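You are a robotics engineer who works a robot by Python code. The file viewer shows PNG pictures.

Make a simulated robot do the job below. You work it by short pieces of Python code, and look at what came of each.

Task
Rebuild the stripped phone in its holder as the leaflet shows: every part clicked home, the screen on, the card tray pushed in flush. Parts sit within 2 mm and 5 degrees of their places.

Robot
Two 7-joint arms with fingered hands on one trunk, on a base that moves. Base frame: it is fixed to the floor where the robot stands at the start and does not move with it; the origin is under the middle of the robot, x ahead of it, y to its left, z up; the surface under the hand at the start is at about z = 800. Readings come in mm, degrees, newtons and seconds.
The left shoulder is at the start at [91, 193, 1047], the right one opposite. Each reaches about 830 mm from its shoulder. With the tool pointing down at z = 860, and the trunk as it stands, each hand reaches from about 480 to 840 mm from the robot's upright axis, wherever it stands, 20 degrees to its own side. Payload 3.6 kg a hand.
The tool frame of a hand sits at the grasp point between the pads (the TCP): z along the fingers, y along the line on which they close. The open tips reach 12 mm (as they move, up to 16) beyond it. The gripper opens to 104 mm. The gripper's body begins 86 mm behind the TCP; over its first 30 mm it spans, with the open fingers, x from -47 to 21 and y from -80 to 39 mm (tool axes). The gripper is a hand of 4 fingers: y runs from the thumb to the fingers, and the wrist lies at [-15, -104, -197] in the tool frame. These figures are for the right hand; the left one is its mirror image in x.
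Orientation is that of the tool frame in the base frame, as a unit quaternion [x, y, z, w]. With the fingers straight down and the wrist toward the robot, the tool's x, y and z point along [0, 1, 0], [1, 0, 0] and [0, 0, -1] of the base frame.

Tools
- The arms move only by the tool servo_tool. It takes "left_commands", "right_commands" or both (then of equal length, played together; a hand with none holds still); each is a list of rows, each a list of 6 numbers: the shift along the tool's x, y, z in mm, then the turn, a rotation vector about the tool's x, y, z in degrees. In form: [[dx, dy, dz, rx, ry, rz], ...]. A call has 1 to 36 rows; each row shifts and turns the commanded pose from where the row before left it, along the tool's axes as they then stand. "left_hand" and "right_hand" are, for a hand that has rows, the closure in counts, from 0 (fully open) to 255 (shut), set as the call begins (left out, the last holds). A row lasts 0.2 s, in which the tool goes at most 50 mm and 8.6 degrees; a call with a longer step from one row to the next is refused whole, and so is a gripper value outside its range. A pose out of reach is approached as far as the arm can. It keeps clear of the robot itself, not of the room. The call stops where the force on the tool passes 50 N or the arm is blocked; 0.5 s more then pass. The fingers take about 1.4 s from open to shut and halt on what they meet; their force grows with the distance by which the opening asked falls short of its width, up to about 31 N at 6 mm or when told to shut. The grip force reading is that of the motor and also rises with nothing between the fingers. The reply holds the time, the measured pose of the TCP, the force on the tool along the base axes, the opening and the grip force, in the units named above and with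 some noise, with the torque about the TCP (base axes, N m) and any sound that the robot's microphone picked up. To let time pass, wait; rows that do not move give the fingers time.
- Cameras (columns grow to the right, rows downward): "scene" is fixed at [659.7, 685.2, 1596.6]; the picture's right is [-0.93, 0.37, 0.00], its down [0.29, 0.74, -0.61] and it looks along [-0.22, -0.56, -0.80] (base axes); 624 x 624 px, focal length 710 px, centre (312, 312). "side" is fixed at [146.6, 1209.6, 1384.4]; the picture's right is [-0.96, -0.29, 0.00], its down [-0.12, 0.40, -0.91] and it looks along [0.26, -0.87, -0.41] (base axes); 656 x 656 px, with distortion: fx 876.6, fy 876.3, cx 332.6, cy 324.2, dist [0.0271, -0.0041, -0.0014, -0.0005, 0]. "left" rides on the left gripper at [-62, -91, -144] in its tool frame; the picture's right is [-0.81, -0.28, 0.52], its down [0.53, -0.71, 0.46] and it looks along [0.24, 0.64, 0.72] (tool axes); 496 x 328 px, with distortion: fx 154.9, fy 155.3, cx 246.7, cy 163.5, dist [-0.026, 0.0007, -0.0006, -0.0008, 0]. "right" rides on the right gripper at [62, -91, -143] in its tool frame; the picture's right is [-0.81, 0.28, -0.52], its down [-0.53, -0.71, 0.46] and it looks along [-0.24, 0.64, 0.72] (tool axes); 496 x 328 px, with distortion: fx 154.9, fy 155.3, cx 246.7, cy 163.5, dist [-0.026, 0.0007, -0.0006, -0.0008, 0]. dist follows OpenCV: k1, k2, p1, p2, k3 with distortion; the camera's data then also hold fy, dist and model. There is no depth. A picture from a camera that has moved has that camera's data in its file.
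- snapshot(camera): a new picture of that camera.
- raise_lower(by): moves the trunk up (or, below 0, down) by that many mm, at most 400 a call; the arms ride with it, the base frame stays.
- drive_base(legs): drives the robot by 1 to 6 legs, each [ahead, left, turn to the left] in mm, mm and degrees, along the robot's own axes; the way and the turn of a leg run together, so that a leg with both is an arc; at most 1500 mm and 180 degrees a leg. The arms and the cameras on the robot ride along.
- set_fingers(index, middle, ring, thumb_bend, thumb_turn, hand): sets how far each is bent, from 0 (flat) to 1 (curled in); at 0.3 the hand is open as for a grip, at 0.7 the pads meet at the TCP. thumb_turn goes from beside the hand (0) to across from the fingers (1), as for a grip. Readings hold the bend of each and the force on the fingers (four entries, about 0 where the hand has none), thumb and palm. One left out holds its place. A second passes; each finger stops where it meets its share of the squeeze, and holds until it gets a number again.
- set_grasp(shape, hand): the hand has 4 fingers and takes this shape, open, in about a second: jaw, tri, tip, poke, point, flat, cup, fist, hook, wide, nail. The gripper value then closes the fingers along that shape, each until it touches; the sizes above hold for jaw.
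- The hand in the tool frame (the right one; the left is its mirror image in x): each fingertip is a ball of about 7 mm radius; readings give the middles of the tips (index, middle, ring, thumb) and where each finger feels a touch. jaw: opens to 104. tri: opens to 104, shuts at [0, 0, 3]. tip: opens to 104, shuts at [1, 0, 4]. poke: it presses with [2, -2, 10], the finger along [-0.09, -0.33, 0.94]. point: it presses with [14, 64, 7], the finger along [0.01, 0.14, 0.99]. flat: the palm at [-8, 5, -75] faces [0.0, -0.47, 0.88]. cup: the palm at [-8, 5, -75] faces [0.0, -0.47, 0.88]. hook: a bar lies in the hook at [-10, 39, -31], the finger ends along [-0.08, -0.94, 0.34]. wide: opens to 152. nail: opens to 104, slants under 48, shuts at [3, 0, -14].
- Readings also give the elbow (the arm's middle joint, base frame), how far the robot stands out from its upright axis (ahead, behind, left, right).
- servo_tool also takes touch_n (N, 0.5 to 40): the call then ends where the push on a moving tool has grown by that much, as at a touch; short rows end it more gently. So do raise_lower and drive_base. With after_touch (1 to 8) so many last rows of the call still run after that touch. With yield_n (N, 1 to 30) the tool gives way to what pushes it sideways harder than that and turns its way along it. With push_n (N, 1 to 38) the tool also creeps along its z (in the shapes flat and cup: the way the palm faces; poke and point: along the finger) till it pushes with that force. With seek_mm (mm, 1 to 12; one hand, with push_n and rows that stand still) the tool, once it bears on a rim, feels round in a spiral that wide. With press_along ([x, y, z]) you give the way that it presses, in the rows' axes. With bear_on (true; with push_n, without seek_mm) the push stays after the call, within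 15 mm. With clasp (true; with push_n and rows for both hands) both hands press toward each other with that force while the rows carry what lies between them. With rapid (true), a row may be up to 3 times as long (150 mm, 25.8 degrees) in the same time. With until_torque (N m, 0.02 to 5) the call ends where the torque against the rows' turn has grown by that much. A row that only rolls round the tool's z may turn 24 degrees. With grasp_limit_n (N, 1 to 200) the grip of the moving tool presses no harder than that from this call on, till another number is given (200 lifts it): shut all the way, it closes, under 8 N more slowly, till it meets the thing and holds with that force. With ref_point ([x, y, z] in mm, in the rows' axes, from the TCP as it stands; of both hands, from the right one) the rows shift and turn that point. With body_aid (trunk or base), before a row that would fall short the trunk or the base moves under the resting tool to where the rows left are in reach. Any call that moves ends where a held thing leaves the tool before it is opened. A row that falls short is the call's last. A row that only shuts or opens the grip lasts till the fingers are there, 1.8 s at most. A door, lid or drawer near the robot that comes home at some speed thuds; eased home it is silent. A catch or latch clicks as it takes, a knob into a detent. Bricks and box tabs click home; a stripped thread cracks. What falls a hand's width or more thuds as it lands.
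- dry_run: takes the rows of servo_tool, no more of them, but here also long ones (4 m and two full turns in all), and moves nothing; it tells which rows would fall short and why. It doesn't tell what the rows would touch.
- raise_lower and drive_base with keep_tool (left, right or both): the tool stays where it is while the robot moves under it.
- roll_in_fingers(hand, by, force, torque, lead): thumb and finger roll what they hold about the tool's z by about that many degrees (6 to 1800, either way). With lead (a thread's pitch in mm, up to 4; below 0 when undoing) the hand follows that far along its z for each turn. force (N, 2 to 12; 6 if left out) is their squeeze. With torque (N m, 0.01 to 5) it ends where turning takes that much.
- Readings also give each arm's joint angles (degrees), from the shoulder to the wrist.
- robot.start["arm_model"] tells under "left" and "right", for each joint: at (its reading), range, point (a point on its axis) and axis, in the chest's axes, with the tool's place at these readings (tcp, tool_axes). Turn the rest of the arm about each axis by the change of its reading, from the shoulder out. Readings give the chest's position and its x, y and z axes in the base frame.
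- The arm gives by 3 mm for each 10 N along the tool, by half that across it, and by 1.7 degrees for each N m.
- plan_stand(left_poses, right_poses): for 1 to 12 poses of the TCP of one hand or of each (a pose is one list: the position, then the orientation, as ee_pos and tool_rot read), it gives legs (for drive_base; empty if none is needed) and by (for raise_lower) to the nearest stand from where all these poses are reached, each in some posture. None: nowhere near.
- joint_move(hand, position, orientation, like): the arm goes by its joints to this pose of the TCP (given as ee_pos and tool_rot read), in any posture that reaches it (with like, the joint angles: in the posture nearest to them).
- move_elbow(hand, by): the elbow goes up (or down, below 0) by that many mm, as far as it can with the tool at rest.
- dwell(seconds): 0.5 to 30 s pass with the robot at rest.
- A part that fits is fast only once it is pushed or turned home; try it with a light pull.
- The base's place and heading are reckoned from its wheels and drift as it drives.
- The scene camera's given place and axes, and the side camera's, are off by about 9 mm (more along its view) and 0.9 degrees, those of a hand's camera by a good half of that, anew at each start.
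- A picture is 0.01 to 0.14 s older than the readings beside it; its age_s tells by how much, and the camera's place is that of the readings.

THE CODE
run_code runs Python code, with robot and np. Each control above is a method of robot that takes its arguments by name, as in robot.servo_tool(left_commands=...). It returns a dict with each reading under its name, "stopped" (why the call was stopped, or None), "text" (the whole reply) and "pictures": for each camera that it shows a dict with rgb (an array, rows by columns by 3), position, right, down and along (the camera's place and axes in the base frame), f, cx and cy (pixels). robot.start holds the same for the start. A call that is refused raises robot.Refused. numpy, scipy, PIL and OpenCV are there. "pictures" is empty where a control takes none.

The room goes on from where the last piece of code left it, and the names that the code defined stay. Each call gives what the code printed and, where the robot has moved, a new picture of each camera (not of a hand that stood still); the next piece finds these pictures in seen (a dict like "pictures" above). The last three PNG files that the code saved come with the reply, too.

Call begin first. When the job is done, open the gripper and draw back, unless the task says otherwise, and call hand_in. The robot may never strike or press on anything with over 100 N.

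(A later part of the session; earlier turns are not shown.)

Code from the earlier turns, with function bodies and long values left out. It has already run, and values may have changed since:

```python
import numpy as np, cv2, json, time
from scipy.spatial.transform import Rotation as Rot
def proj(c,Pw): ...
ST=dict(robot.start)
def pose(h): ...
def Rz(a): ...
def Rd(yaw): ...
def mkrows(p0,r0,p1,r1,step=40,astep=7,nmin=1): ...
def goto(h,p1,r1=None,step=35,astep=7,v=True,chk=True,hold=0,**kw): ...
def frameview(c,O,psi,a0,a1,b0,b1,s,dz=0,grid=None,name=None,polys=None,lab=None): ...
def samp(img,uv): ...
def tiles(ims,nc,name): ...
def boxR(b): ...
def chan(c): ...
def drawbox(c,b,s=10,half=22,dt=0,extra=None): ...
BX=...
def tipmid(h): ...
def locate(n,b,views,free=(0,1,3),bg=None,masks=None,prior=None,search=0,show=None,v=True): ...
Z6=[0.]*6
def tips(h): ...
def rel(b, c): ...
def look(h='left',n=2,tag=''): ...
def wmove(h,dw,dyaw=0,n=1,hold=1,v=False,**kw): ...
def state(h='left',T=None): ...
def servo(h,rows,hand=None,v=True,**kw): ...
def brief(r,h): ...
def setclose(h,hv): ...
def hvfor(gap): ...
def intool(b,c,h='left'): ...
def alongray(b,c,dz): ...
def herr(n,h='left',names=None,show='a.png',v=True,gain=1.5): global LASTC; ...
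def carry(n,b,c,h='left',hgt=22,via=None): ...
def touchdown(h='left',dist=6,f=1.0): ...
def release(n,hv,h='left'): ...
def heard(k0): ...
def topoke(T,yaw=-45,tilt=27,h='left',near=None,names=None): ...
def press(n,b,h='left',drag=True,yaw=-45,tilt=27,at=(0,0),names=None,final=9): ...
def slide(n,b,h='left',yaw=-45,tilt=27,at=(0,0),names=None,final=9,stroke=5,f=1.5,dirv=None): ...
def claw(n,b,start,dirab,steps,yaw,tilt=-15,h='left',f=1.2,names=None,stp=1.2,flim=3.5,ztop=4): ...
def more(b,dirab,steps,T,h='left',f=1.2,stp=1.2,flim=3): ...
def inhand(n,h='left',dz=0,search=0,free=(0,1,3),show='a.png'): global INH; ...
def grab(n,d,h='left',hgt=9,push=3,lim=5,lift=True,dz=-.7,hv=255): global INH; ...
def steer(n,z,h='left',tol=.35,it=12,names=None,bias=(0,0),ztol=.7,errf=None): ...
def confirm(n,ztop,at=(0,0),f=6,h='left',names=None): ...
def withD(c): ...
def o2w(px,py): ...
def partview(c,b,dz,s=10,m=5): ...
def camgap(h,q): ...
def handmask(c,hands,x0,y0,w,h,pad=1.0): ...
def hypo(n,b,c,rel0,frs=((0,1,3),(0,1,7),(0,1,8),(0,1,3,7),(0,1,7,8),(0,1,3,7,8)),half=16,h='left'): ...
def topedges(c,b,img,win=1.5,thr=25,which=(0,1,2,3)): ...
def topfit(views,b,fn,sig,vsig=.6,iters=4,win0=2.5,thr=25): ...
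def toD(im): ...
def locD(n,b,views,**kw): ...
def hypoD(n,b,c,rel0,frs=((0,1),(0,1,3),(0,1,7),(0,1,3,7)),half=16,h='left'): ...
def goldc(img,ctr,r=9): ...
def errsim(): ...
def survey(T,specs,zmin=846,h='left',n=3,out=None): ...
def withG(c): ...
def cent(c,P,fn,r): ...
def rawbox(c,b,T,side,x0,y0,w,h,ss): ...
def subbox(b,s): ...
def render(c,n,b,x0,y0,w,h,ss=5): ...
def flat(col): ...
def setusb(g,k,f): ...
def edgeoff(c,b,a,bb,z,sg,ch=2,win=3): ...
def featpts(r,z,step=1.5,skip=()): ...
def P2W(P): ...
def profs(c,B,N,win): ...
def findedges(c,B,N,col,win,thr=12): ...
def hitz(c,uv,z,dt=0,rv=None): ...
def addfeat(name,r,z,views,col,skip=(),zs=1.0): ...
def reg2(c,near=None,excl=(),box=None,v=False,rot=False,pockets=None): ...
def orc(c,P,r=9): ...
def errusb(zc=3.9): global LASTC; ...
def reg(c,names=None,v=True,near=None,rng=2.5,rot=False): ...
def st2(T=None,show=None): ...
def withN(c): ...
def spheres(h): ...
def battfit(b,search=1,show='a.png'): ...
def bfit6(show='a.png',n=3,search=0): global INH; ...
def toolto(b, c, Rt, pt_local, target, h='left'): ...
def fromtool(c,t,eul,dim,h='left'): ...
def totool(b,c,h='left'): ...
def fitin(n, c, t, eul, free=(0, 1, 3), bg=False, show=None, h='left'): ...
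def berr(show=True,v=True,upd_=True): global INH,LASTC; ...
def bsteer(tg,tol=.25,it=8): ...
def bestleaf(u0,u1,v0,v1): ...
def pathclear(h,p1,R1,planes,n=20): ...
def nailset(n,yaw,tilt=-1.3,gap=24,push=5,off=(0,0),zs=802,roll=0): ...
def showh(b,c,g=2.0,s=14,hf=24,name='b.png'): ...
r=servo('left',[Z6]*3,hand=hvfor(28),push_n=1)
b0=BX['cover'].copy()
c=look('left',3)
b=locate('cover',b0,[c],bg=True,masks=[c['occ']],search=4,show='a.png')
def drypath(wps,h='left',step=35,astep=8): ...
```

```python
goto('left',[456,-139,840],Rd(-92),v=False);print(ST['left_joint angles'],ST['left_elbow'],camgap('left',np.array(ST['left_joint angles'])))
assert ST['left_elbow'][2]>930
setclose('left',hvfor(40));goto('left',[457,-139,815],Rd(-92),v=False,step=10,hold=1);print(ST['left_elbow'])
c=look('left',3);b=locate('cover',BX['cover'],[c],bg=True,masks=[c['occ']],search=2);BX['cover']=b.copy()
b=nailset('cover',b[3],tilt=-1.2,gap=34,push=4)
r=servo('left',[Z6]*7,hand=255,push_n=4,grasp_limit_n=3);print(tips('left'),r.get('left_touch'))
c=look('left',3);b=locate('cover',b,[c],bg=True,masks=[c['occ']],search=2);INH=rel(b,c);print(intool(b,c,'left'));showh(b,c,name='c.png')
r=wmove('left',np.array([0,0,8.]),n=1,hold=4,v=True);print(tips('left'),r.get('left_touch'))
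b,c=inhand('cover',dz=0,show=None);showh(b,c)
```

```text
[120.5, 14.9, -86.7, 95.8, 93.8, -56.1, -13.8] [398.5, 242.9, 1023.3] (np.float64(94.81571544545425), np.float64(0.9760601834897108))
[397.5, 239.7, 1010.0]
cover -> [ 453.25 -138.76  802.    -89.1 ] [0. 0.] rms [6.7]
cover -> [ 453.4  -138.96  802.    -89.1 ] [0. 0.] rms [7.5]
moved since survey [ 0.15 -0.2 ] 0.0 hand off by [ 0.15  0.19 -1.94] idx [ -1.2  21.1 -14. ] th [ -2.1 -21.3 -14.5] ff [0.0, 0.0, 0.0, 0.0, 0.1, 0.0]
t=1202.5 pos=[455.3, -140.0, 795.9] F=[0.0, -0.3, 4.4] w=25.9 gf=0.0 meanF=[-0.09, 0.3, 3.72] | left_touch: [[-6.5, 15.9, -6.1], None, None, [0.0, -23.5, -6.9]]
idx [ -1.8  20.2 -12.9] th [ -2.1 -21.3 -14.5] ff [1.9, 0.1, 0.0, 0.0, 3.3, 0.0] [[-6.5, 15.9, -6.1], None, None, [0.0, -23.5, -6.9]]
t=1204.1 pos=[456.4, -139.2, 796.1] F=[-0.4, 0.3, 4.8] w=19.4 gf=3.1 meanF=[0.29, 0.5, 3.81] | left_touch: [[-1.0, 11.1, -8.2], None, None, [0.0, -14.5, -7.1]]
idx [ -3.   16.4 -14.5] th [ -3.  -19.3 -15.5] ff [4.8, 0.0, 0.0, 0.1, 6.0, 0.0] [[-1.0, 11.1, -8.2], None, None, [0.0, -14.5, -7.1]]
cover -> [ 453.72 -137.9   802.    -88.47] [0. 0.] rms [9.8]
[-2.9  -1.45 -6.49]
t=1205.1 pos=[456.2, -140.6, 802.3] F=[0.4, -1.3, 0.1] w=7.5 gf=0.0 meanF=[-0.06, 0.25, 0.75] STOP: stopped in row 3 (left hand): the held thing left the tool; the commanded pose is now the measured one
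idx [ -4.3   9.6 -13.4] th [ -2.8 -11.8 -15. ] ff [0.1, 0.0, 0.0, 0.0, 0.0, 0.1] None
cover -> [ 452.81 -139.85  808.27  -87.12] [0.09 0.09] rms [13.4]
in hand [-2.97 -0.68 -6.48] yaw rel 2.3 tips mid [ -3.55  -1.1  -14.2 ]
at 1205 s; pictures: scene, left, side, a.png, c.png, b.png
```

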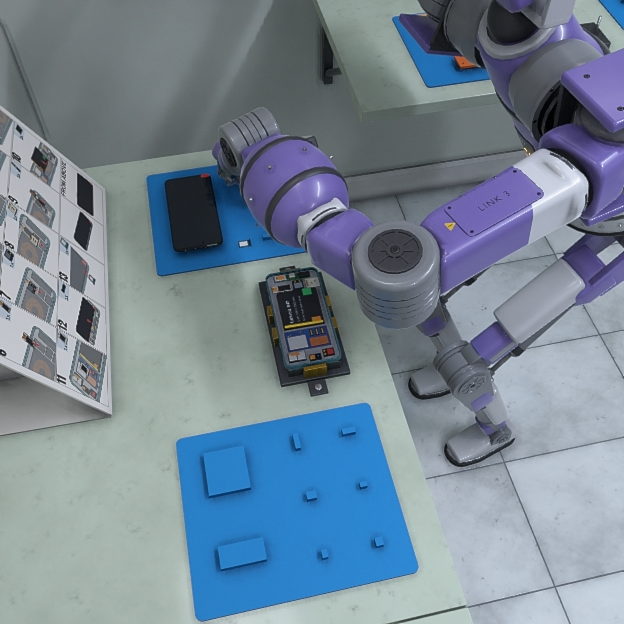

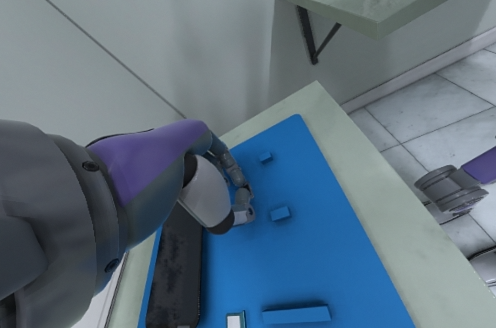

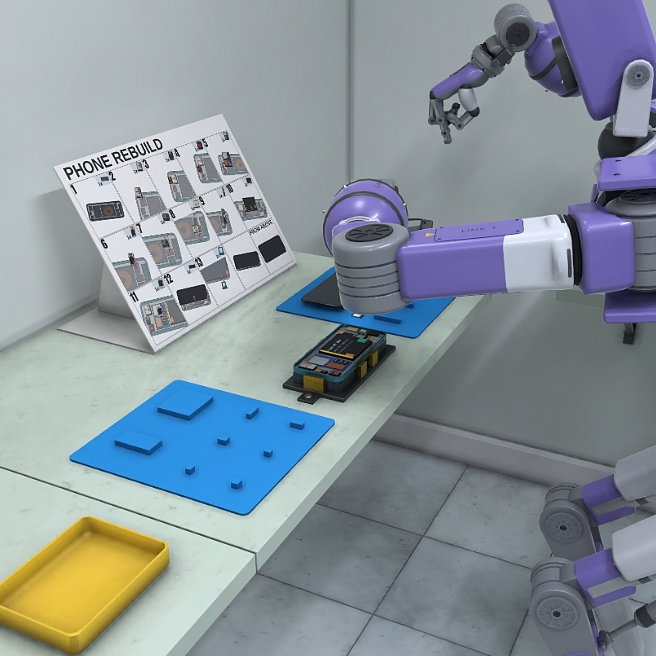

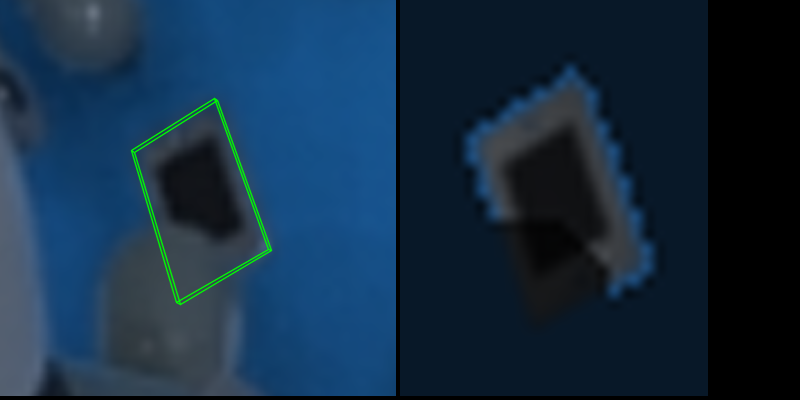

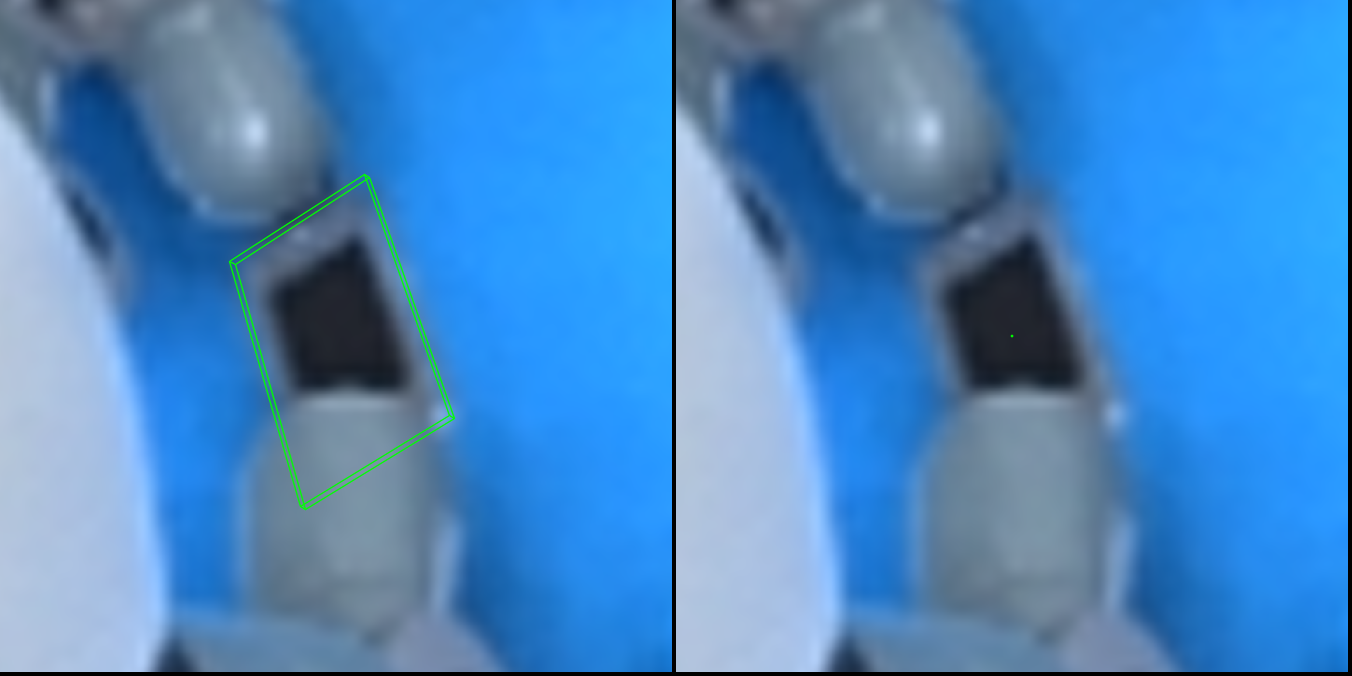

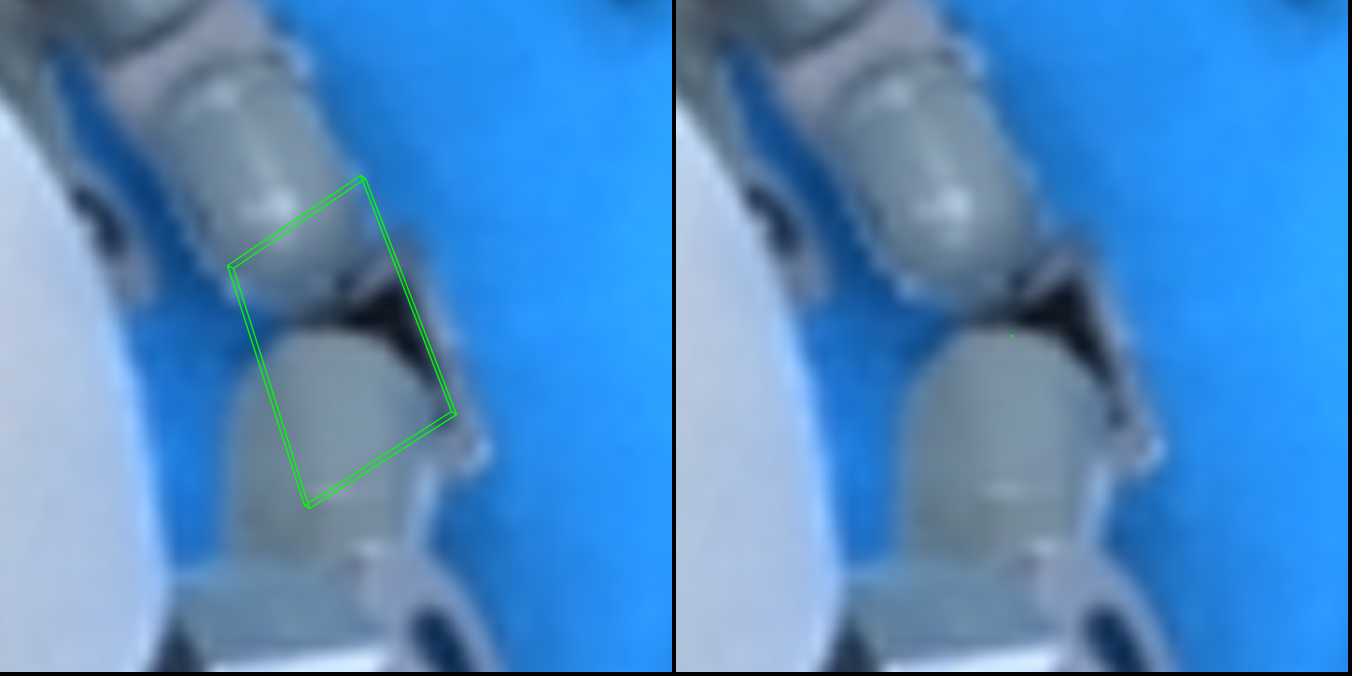

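```python
wmove('left',np.array([0,0,9.]),n=2);setclose('left',hvfor(40))
c=look('left',3);b=locate('cover',BX['cover'],[c],bg=True,masks=[c['occ']],search=3);BX['cover']=b.copy()
b=nailset('cover',b[3],tilt=-1.6,gap=34,push=4)
r=servo('left',[Z6]*7,hand=255,push_n=4,grasp_limit_n=2);print(tips('left'),r.get('left_touch'))
c=look('left',3);b=locate('cover',b,[c],bg=True,masks=[c['occ']],search=2);INH=rel(b,c)
for k in range(3):
    r=wmove('left',np.array([-1.5,-20.,0]),dyaw=(-99-BX['cover'][3])/3,n=10,hold=1,push_n=4,v=True);print(tips('left'))
    b,c=inhand('cover',show=None)
    if r['stopped'] or r['left_width']<16: break
showh(b,c,g=1.4,s=8,hf=40)
```

```text
cover -> [ 454.01 -138.74  802.    -89.9 ] [0. 0.] rms [7.4]
cover -> [ 454.23 -139.    802.    -89.9 ] [0. 0.] rms [7.2]
moved since survey [ 0.22 -0.26] 0.0 hand off by [ 1.28 -0.29 -0.49] idx [ -1.4  20.5 -14.3] th [ -2.5 -21.2 -15. ] ff [0.0, 0.1, 0.0, 0.0, 0.0, 0.1]
t=1213.9 pos=[455.2, -139.3, 796.4] F=[0.4, 0.2, 4.4] w=27.0 gf=0.0 meanF=[0.16, 0.61, 3.02] | left_touch: [None, None, None, [0.9, -22.5, -7.9]]
idx [ -1.4  20.5 -14.3] th [ -2.5 -21.2 -15. ] ff [0.1, 0.0, 0.1, 0.0, 4.5, 0.1] [None, None, None, [0.9, -22.5, -7.9]]
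t=1215.7 pos=[454.9, -139.4, 795.9] F=[1.0, 0.0, 4.1] w=21.5 gf=2.6 meanF=[0.63, -0.14, 3.5] | left_touch: [[-0.2, 10.8, -8.3], None, None, [1.1, -18.2, -8.0]]
idx [ -2.9  16.7 -14.4] th [ -1.6 -19.2 -16. ] ff [2.6, 0.0, 0.1, 0.0, 2.9, 0.1] [[-0.2, 10.8, -8.3], None, None, [1.1, -18.2, -8.0]]
cover -> [ 452.58 -138.03  802.    -91.41] [0. 0.] rms [9.5]
t=1218.3 pos=[453.8, -158.2, 797.0] F=[0.4, 1.6, 3.9] w=18.4 gf=2.1 | left_touch: [[-4.2, 10.8, -6.5], None, None, [-0.5, -16.6, -6.4]]
idx [ -2.3  15.  -14.7] th [ -2.  -18.7 -14.8] ff [2.2, 0.1, 0.0, 0.1, 5.2, 0.0]
cover -> [ 450.52 -155.33  803.3   -94.75] [0.01 0.04] rms [9.0]
in hand [-3.51 -2.41 -6.56] yaw rel -2.2 tips mid [ -2.15  -1.85 -14.75]
t=1220.7 pos=[452.8, -178.9, 796.7] F=[0.6, 2.0, 3.2] w=18.2 gf=1.5 | left_touch: [[-4.0, 9.7, -6.7], None, None, [-0.2, -16.3, -6.8]]
idx [ -2.3  15.  -14.7] th [ -2.  -18.7 -14.8] ff [1.8, 0.1, 0.1, 0.0, 4.1, 0.1]
cover -> [ 449.77 -176.12  802.52  -98.04] [0.01 0.06] rms [9.5]
in hand [-3.54 -2.47 -6.54] yaw rel -2.2 tips mid [ -2.15  -1.85 -14.75]
t=1223.0 pos=[450.6, -199.0, 796.9] F=[0.0, 2.1, 3.0] w=18.2 gf=2.3 | left_touch: [[-3.5, 9.9, -7.4], None, None, [0.1, -16.1, -7.3]]
idx [ -2.3  15.  -14.7] th [ -2.6 -19.1 -14.6] ff [2.2, 0.1, 0.1, 0.0, 4.8, 0.0]
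cover -> [ 448.15 -195.61  802.94 -100.5 ] [0.33 0.06] rms [9.1]
in hand [-3.71 -2.43 -6.56] yaw rel -1.7 tips mid [ -2.45  -2.05 -14.65]
at 1223 s; pictures: scene, left, side, a.png, b.png
```

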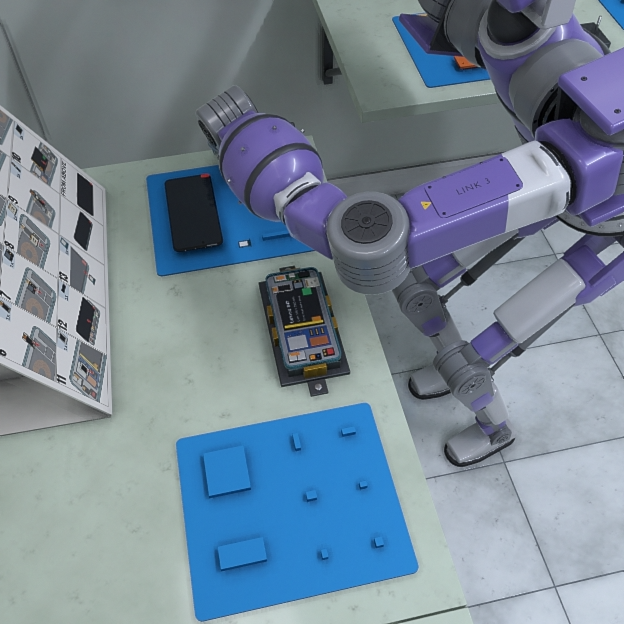

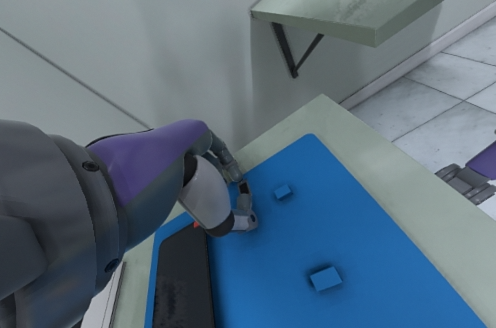

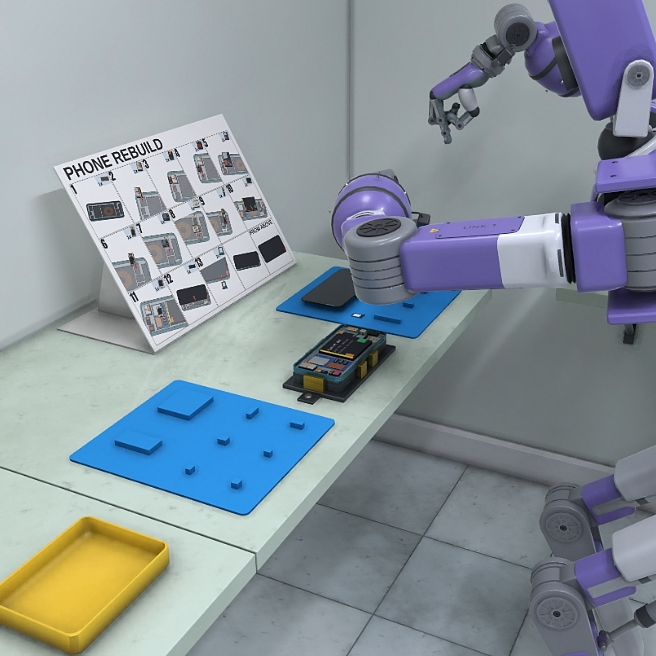

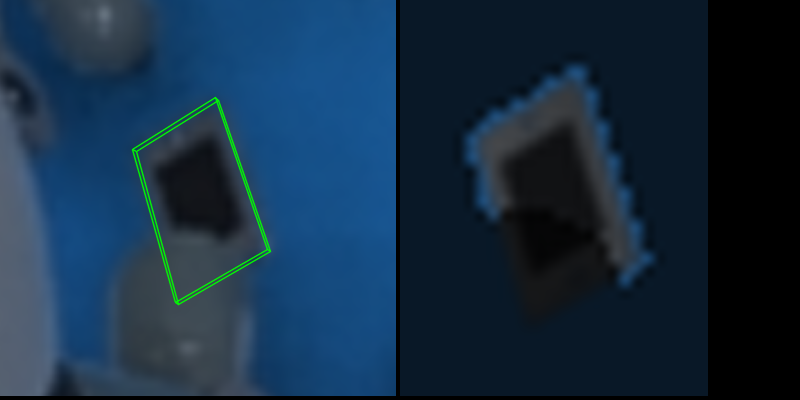

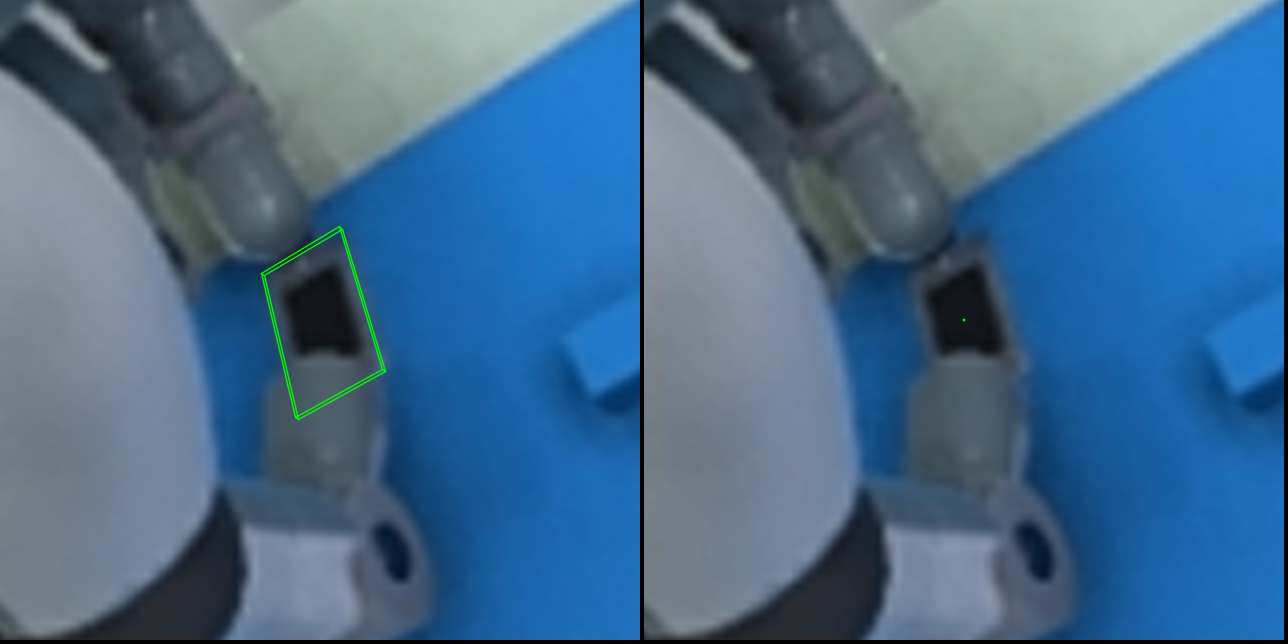

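```python
def matedge(c,z,xs):
    pts=[];D=chan(c)
    for x in xs:
        y0=-216-(x-450)*.158;ys=np.linspace(y0+7,y0-7,57);p=samp(D,proj(c,np.c_[np.full(57,x),ys,np.full(57,z)]))
        if np.isnan(p).any(): continue
        hi,lo=np.median(p[:10]),np.median(p[-10:])
        if hi-lo<25: continue
        j=np.argmax(p<(hi+lo)/2);f=j-1+(p[j-1]-(hi+lo)/2)/(p[j-1]-p[j]);pts.append((x,np.interp(f,np.arange(57),ys)))
    pts=np.array(pts);k=np.polyfit(pts[:,0],pts[:,1],1);return k,len(pts)
def inside(b,c,xs=np.arange(385,432,3.)):
    k,n=matedge(c,b[2],xs);d=(b[1]-np.polyval(k,b[0]))/np.hypot(1,k[0]);print('edge dir',round(np.degrees(np.arctan(k[0])),1),n,'centre inside by',round(d,2));return d
d=inside(b,c)
r=wmove('left',Rz(-99).apply([d-5,0,0]),n=9,hold=1,push_n=3,v=True);print(tips('left'))
b,c=inhand('cover',show=None);d=inside(b,c)
showh(b,c,g=1.4,s=8,hf=40)
```

```text
edge dir -9.2 16 centre inside by 18.87
t=1225.2 pos=[448.5, -211.6, 797.2] F=[0.9, 2.2, 3.3] w=18.2 gf=2.1 | left_touch: [[-4.3, 9.3, -7.3], None, None, [-0.1, -16.1, -7.1]]
idx [ -2.3  15.  -14.7] th [ -1.9 -18.6 -15.7] ff [1.9, 0.0, 0.1, 0.1, 4.1, 0.1]
cover -> [ 445.45 -208.39  802.87  -99.83] [0.33 0.05] rms [11.6]
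in hand [-3.72 -2.48 -6.55] yaw rel -1.0 tips mid [ -2.1  -1.8 -15.2]
edge dir -9.3 16 centre inside by 5.92
at 1225 s; pictures: scene, left, side, b.png
```

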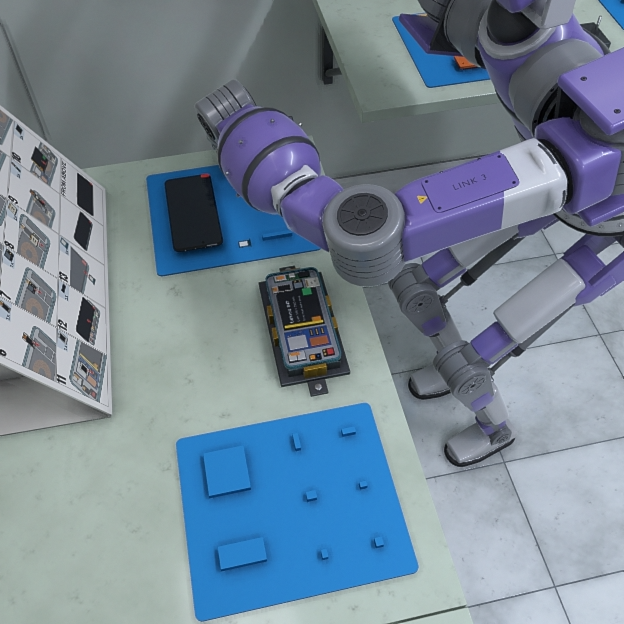

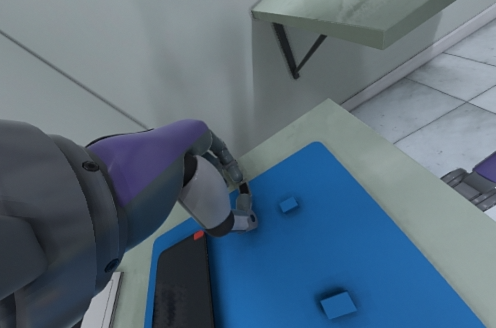

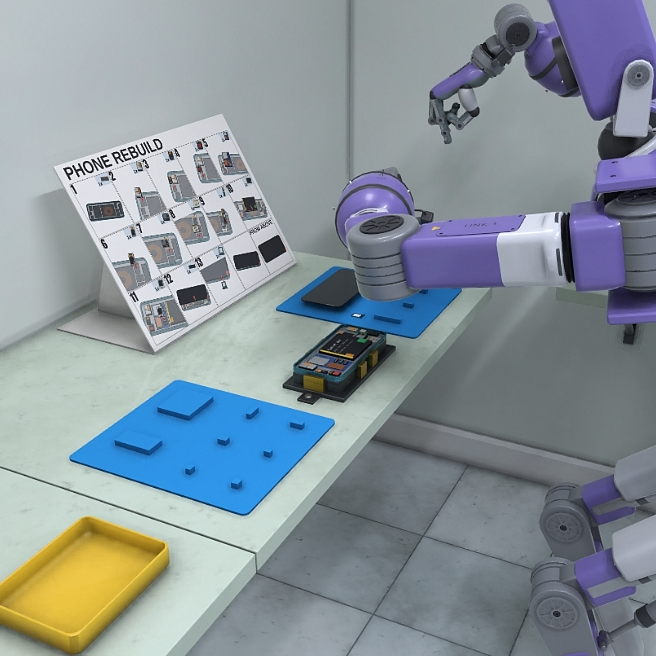

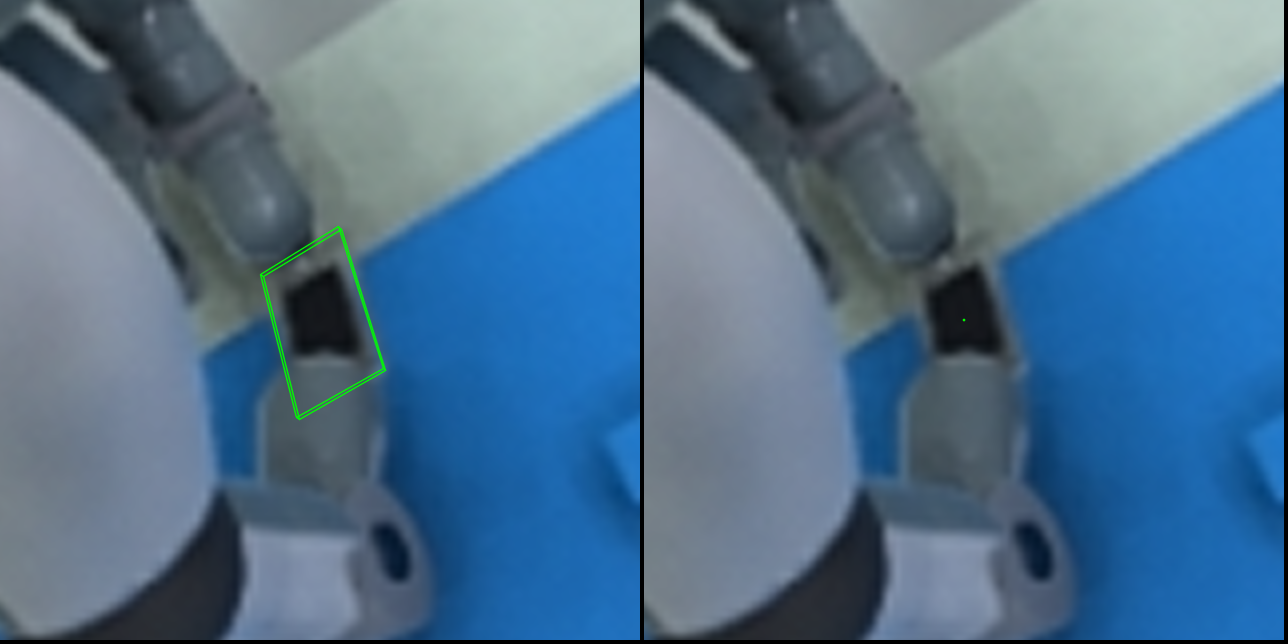

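```python
r=wmove('left',Rz(-99).apply([4.0,0,0]),n=6,hold=1,push_n=3,v=True);print(tips('left'))
b,c=inhand('cover',show=None);d=inside(b,c)
r=servo('left',[Z6]*3,hand=hvfor(36),push_n=2)
wmove('left',np.array([0,0,20.]),n=4)
b[2]=802;b[7:]=0
c=look('left',3);b=locate('cover',b,[c],bg=False,masks=[c['occ']],search=2);BX['cover']=b.copy();d=inside(b,c)
showh(b,c,g=1.4,s=8,hf=40)
```

```text
t=1226.8 pos=[449.3, -216.4, 796.5] F=[-0.4, 2.0, 2.9] w=18.2 gf=1.9 | left_touch: [[-3.5, 11.0, -7.2], None, None, [0.3, -15.7, -6.7]]
idx [ -2.3  15.  -14.7] th [ -1.9 -18.6 -15.7] ff [1.9, 0.0, 0.0, 0.0, 4.2, 0.1]
cover -> [ 445.96 -212.51  802.85  -99.19] [ 0.22 -0.03] rms [11.4]
in hand [-3.72 -2.61 -6.56] yaw rel -0.4 tips mid [ -2.1  -1.8 -15.2]
edge dir -9.1 16 centre inside by 1.79
t=1228.4 pos=[447.9, -216.4, 795.7] F=[-0.6, 0.0, 1.6] w=30.1 gf=0.1 meanF=[-0.1, -0.26, 0.92] | left_touch: [None, None, None, [-0.4, -25.1, -6.7]]
cover -> [ 444.02 -213.3   802.   -103.04] [0. 0.] rms [6.5]
edge dir -9.3 16 centre inside by 0.37
at 1230 s; pictures: scene, left, side, b.png
```

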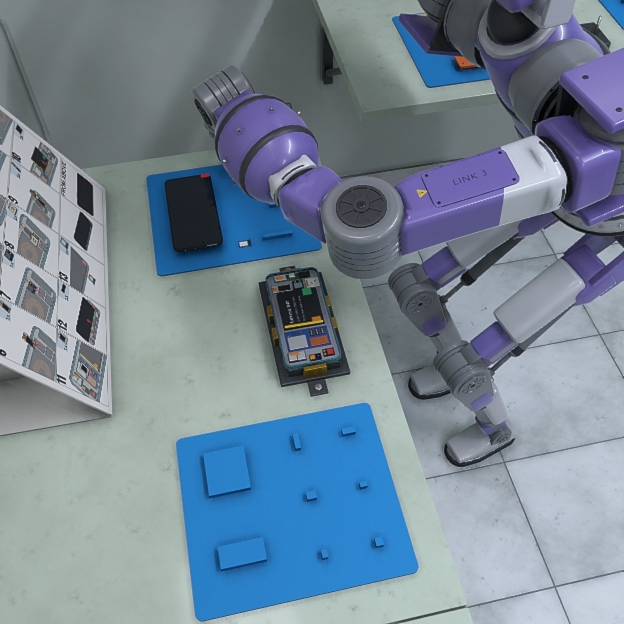

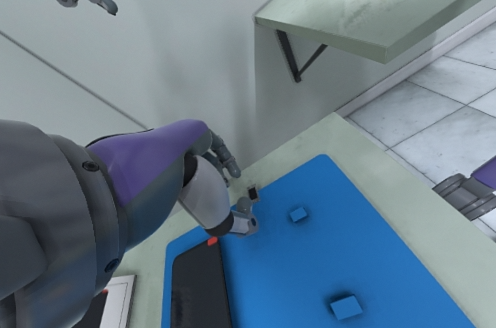

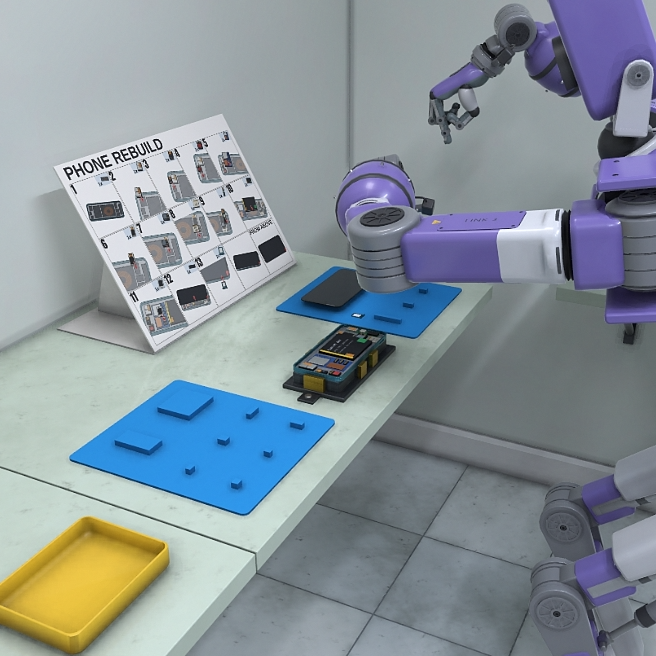

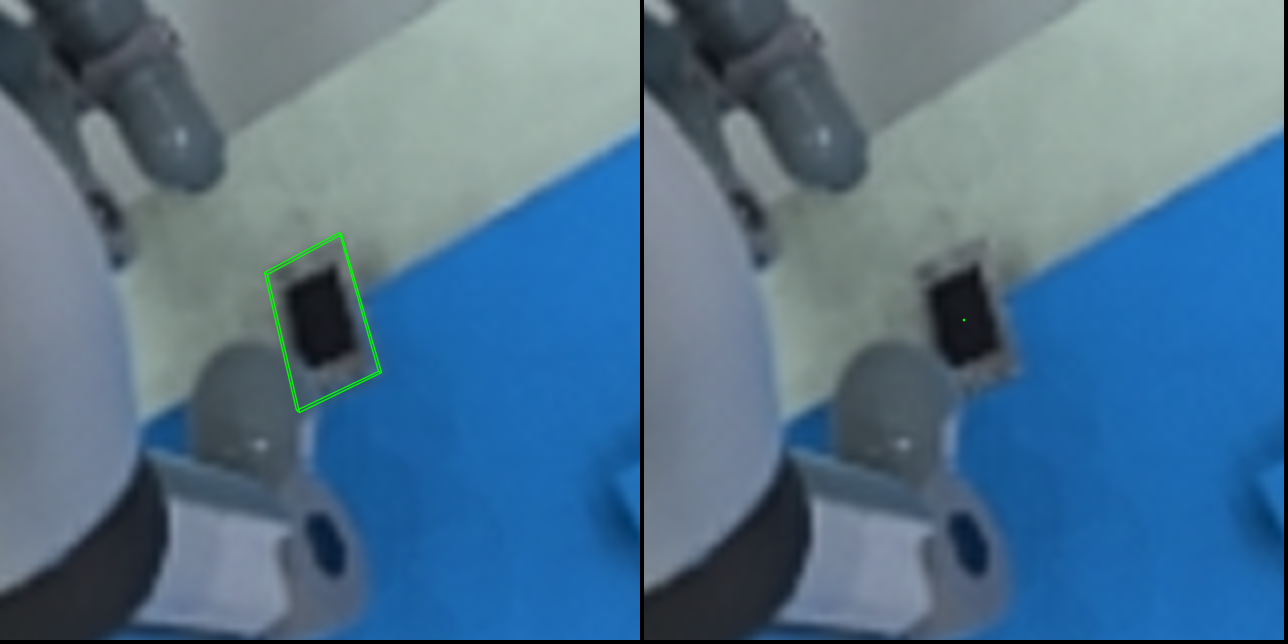

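```python
wmove('left',np.array([0,0,30.]),n=2)
OV=survey(BX['cover'][:3],[(-85,(0,40),(385,160)),(-45,(0,40),(385,160)),(-10,(0,35),(385,160))],zmin=832)
b0=BX['cover'].copy();b0[4:6]=[14.76,9.78]
bk,OVr=topfit(OV,b0,lambda c:-c['rgbf'].mean(2),[2,2,1,3,0,0,0,12,3],thr=25)
bk[4:6]=[24,14]
tiles([drawbox(c,bk,10,28) for c in OVr]+[frameview(c,[444,-213,802],-9,-25,25,-25,25,11,grid=5) for c in OVr],3,'a.png')
for c in OVr: inside(bk*[1,1,0,1,1,1,1,1,1]+[0,0,802,0,0,0,0,0,0],c,np.r_[np.arange(410,432,2.),np.arange(458,485,2.)])
```

```text
-85 (0, 40) [ 549. -254.  858.] [-43.  42. 123.] 138 95.0 [123.  -6. -93.  84.  44. -54.   7.]
-45 (0, 40) [ 551. -177.  858.] [-58.   2. 122.] 138 95.0 [122. -11. -93.  83.  34. -89.  38.]
-10 (0, 35) [ 508. -119.  857.] [-51. -20. 136.] 147 95.0 [ 123.  -14.  -91.   82.   44. -113.   64.]
topfit [ 444.96 -215.1   802.07 -104.2    14.76    9.78    0.75    0.2     0.6 ] med 0.04 n 132 
 [[0.1, -0.3, 0.0], [-0.3, 0.1, -0.1], [0.1, 0.4, 0.0]]
edge dir -9.2 25 centre inside by 0.47
edge dir -9.2 25 centre inside by 0.52
edge dir -9.0 25 centre inside by 0.74
at 1236 s; pictures: scene, left, side, a.png
```

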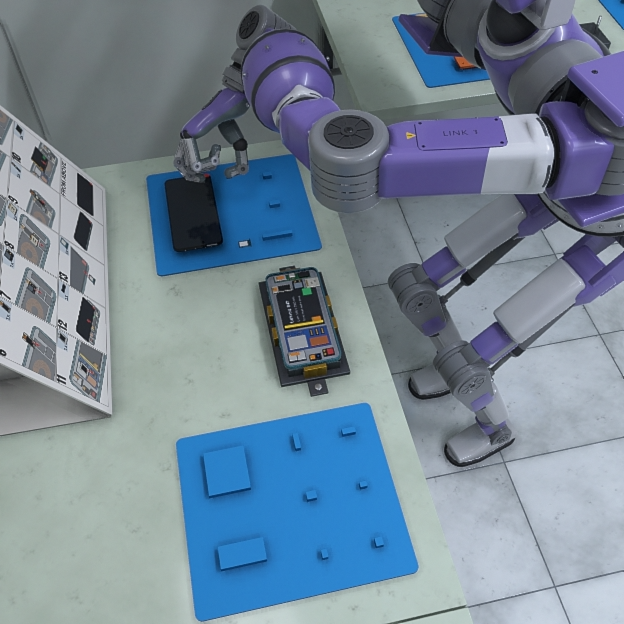

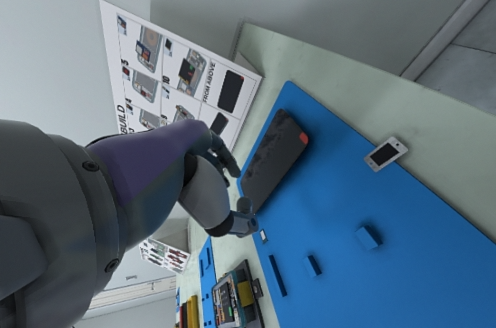

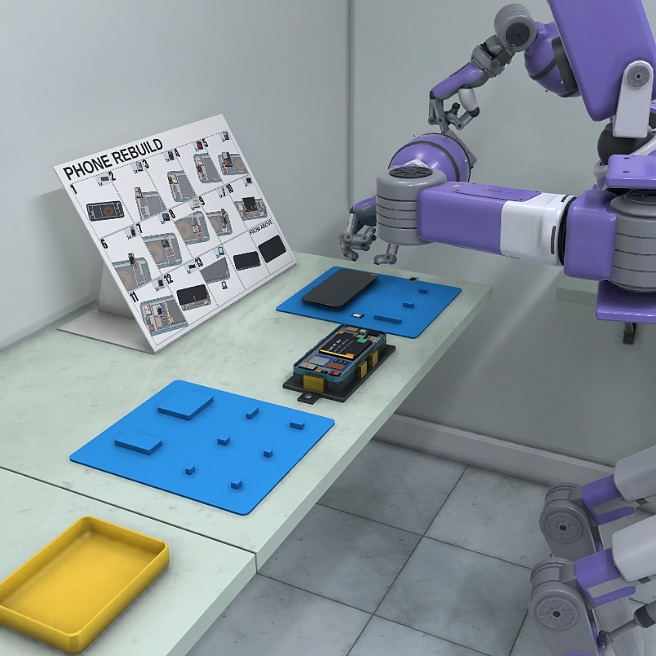

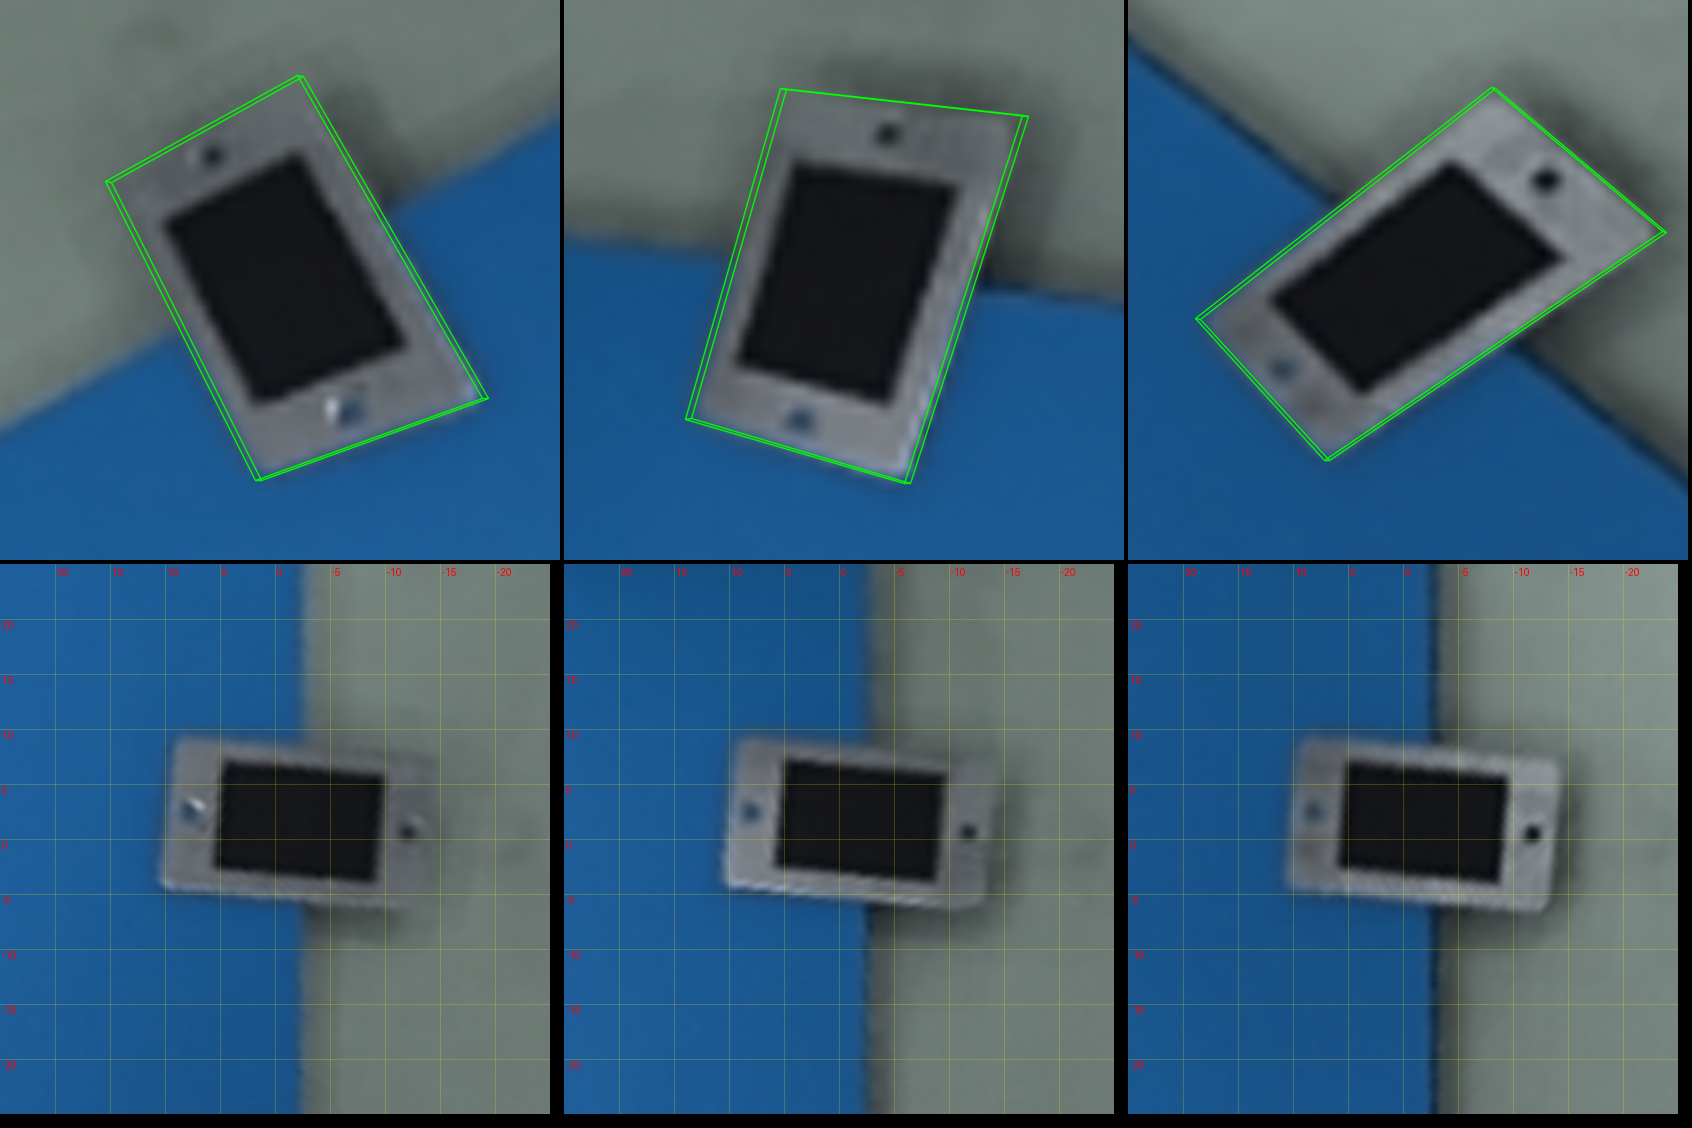

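```python
bk[2]=802;bk[7:]=0;BX['cover']=bk.copy()
setclose('left',hvfor(25))
Rm_=Rd(-11)*Rot.from_euler('x',-1.5,degrees=True);m=tipmid('left')
Gc=bk[:3]+boxR(bk).apply([6.7,0,0])
goto('left',Gc-Rm_.apply([m[0],m[1],-6])+[0,0,45],Rm_,v=False);goto('left',Gc-Rm_.apply([m[0],m[1],-6])+[0,0,6],Rm_,v=False,step=10,hold=1)
def covfit(b,c,free=(0,1),search=1):
    return locate('cover',b,[c],bg=False,masks=[c['occ']],search=search,free=free)
for it in range(2):
    c=look('left',3);b=covfit(bk,c);p,R=pose('left');m=tipmid('left')
    d=b[:3]+boxR(b).apply([6.7,0,0])-(c['tcp']+R.apply([m[0],m[1],-6]));print(d,tips('left'))
    wmove('left',np.array([d[0],d[1],d[2]+3.5 if it==0 else 0]),n=2)
r=wmove('left',np.array([0,0,-9.]),n=18,hold=0,touch_n=1.2,v=True);print(tips('left'))
c=look('left',3);b=covfit(bk,c);print(intool(b,c,'left'),tipmid('left'));showh(b,c,g=1.7)
```

```text
cover -> [ 445.31 -214.85  802.   -104.2 ] [0. 0.] rms [5.3]
[ 0.16 -2.53 -4.65] idx [ -2.8  16.6 -14.2] th [ -1.8 -16.4 -15.1] ff [0.1, 0.1, 0.0, 0.0, 0.0, 0.0]
cover -> [ 446.01 -215.15  802.   -104.2 ] [0. 0.] rms [5.7]
[ 0.61  0.27 -2.86] idx [ -2.8  16.6 -14.2] th [ -1.8 -16.4 -15.1] ff [0.1, 0.0, 0.0, 0.0, 0.0, 0.0]
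t=1245.2 pos=[445.5, -221.2, 793.4] F=[0.6, -0.2, 1.8] w=18.6 gf=0.0 STOP: stopped in row 16 (left hand): the force on the tool changed by as much as was asked; the commanded pose now l | left_touch: [None, None, None, [-2.7, -17.5, -7.2]]
idx [ -2.8  16.6 -14.2] th [ -1.8 -16.4 -15.1] ff [0.0, 0.0, 0.1, 0.1, 1.3, 0.1]
cover -> [ 445.45 -216.04  802.   -104.2 ] [0. 0.] rms [6.8]
[ 5.25 -1.05 -9.43] [ -2.3    0.1  -14.65]
at 1245 s; pictures: scene, left, side, b.png
```

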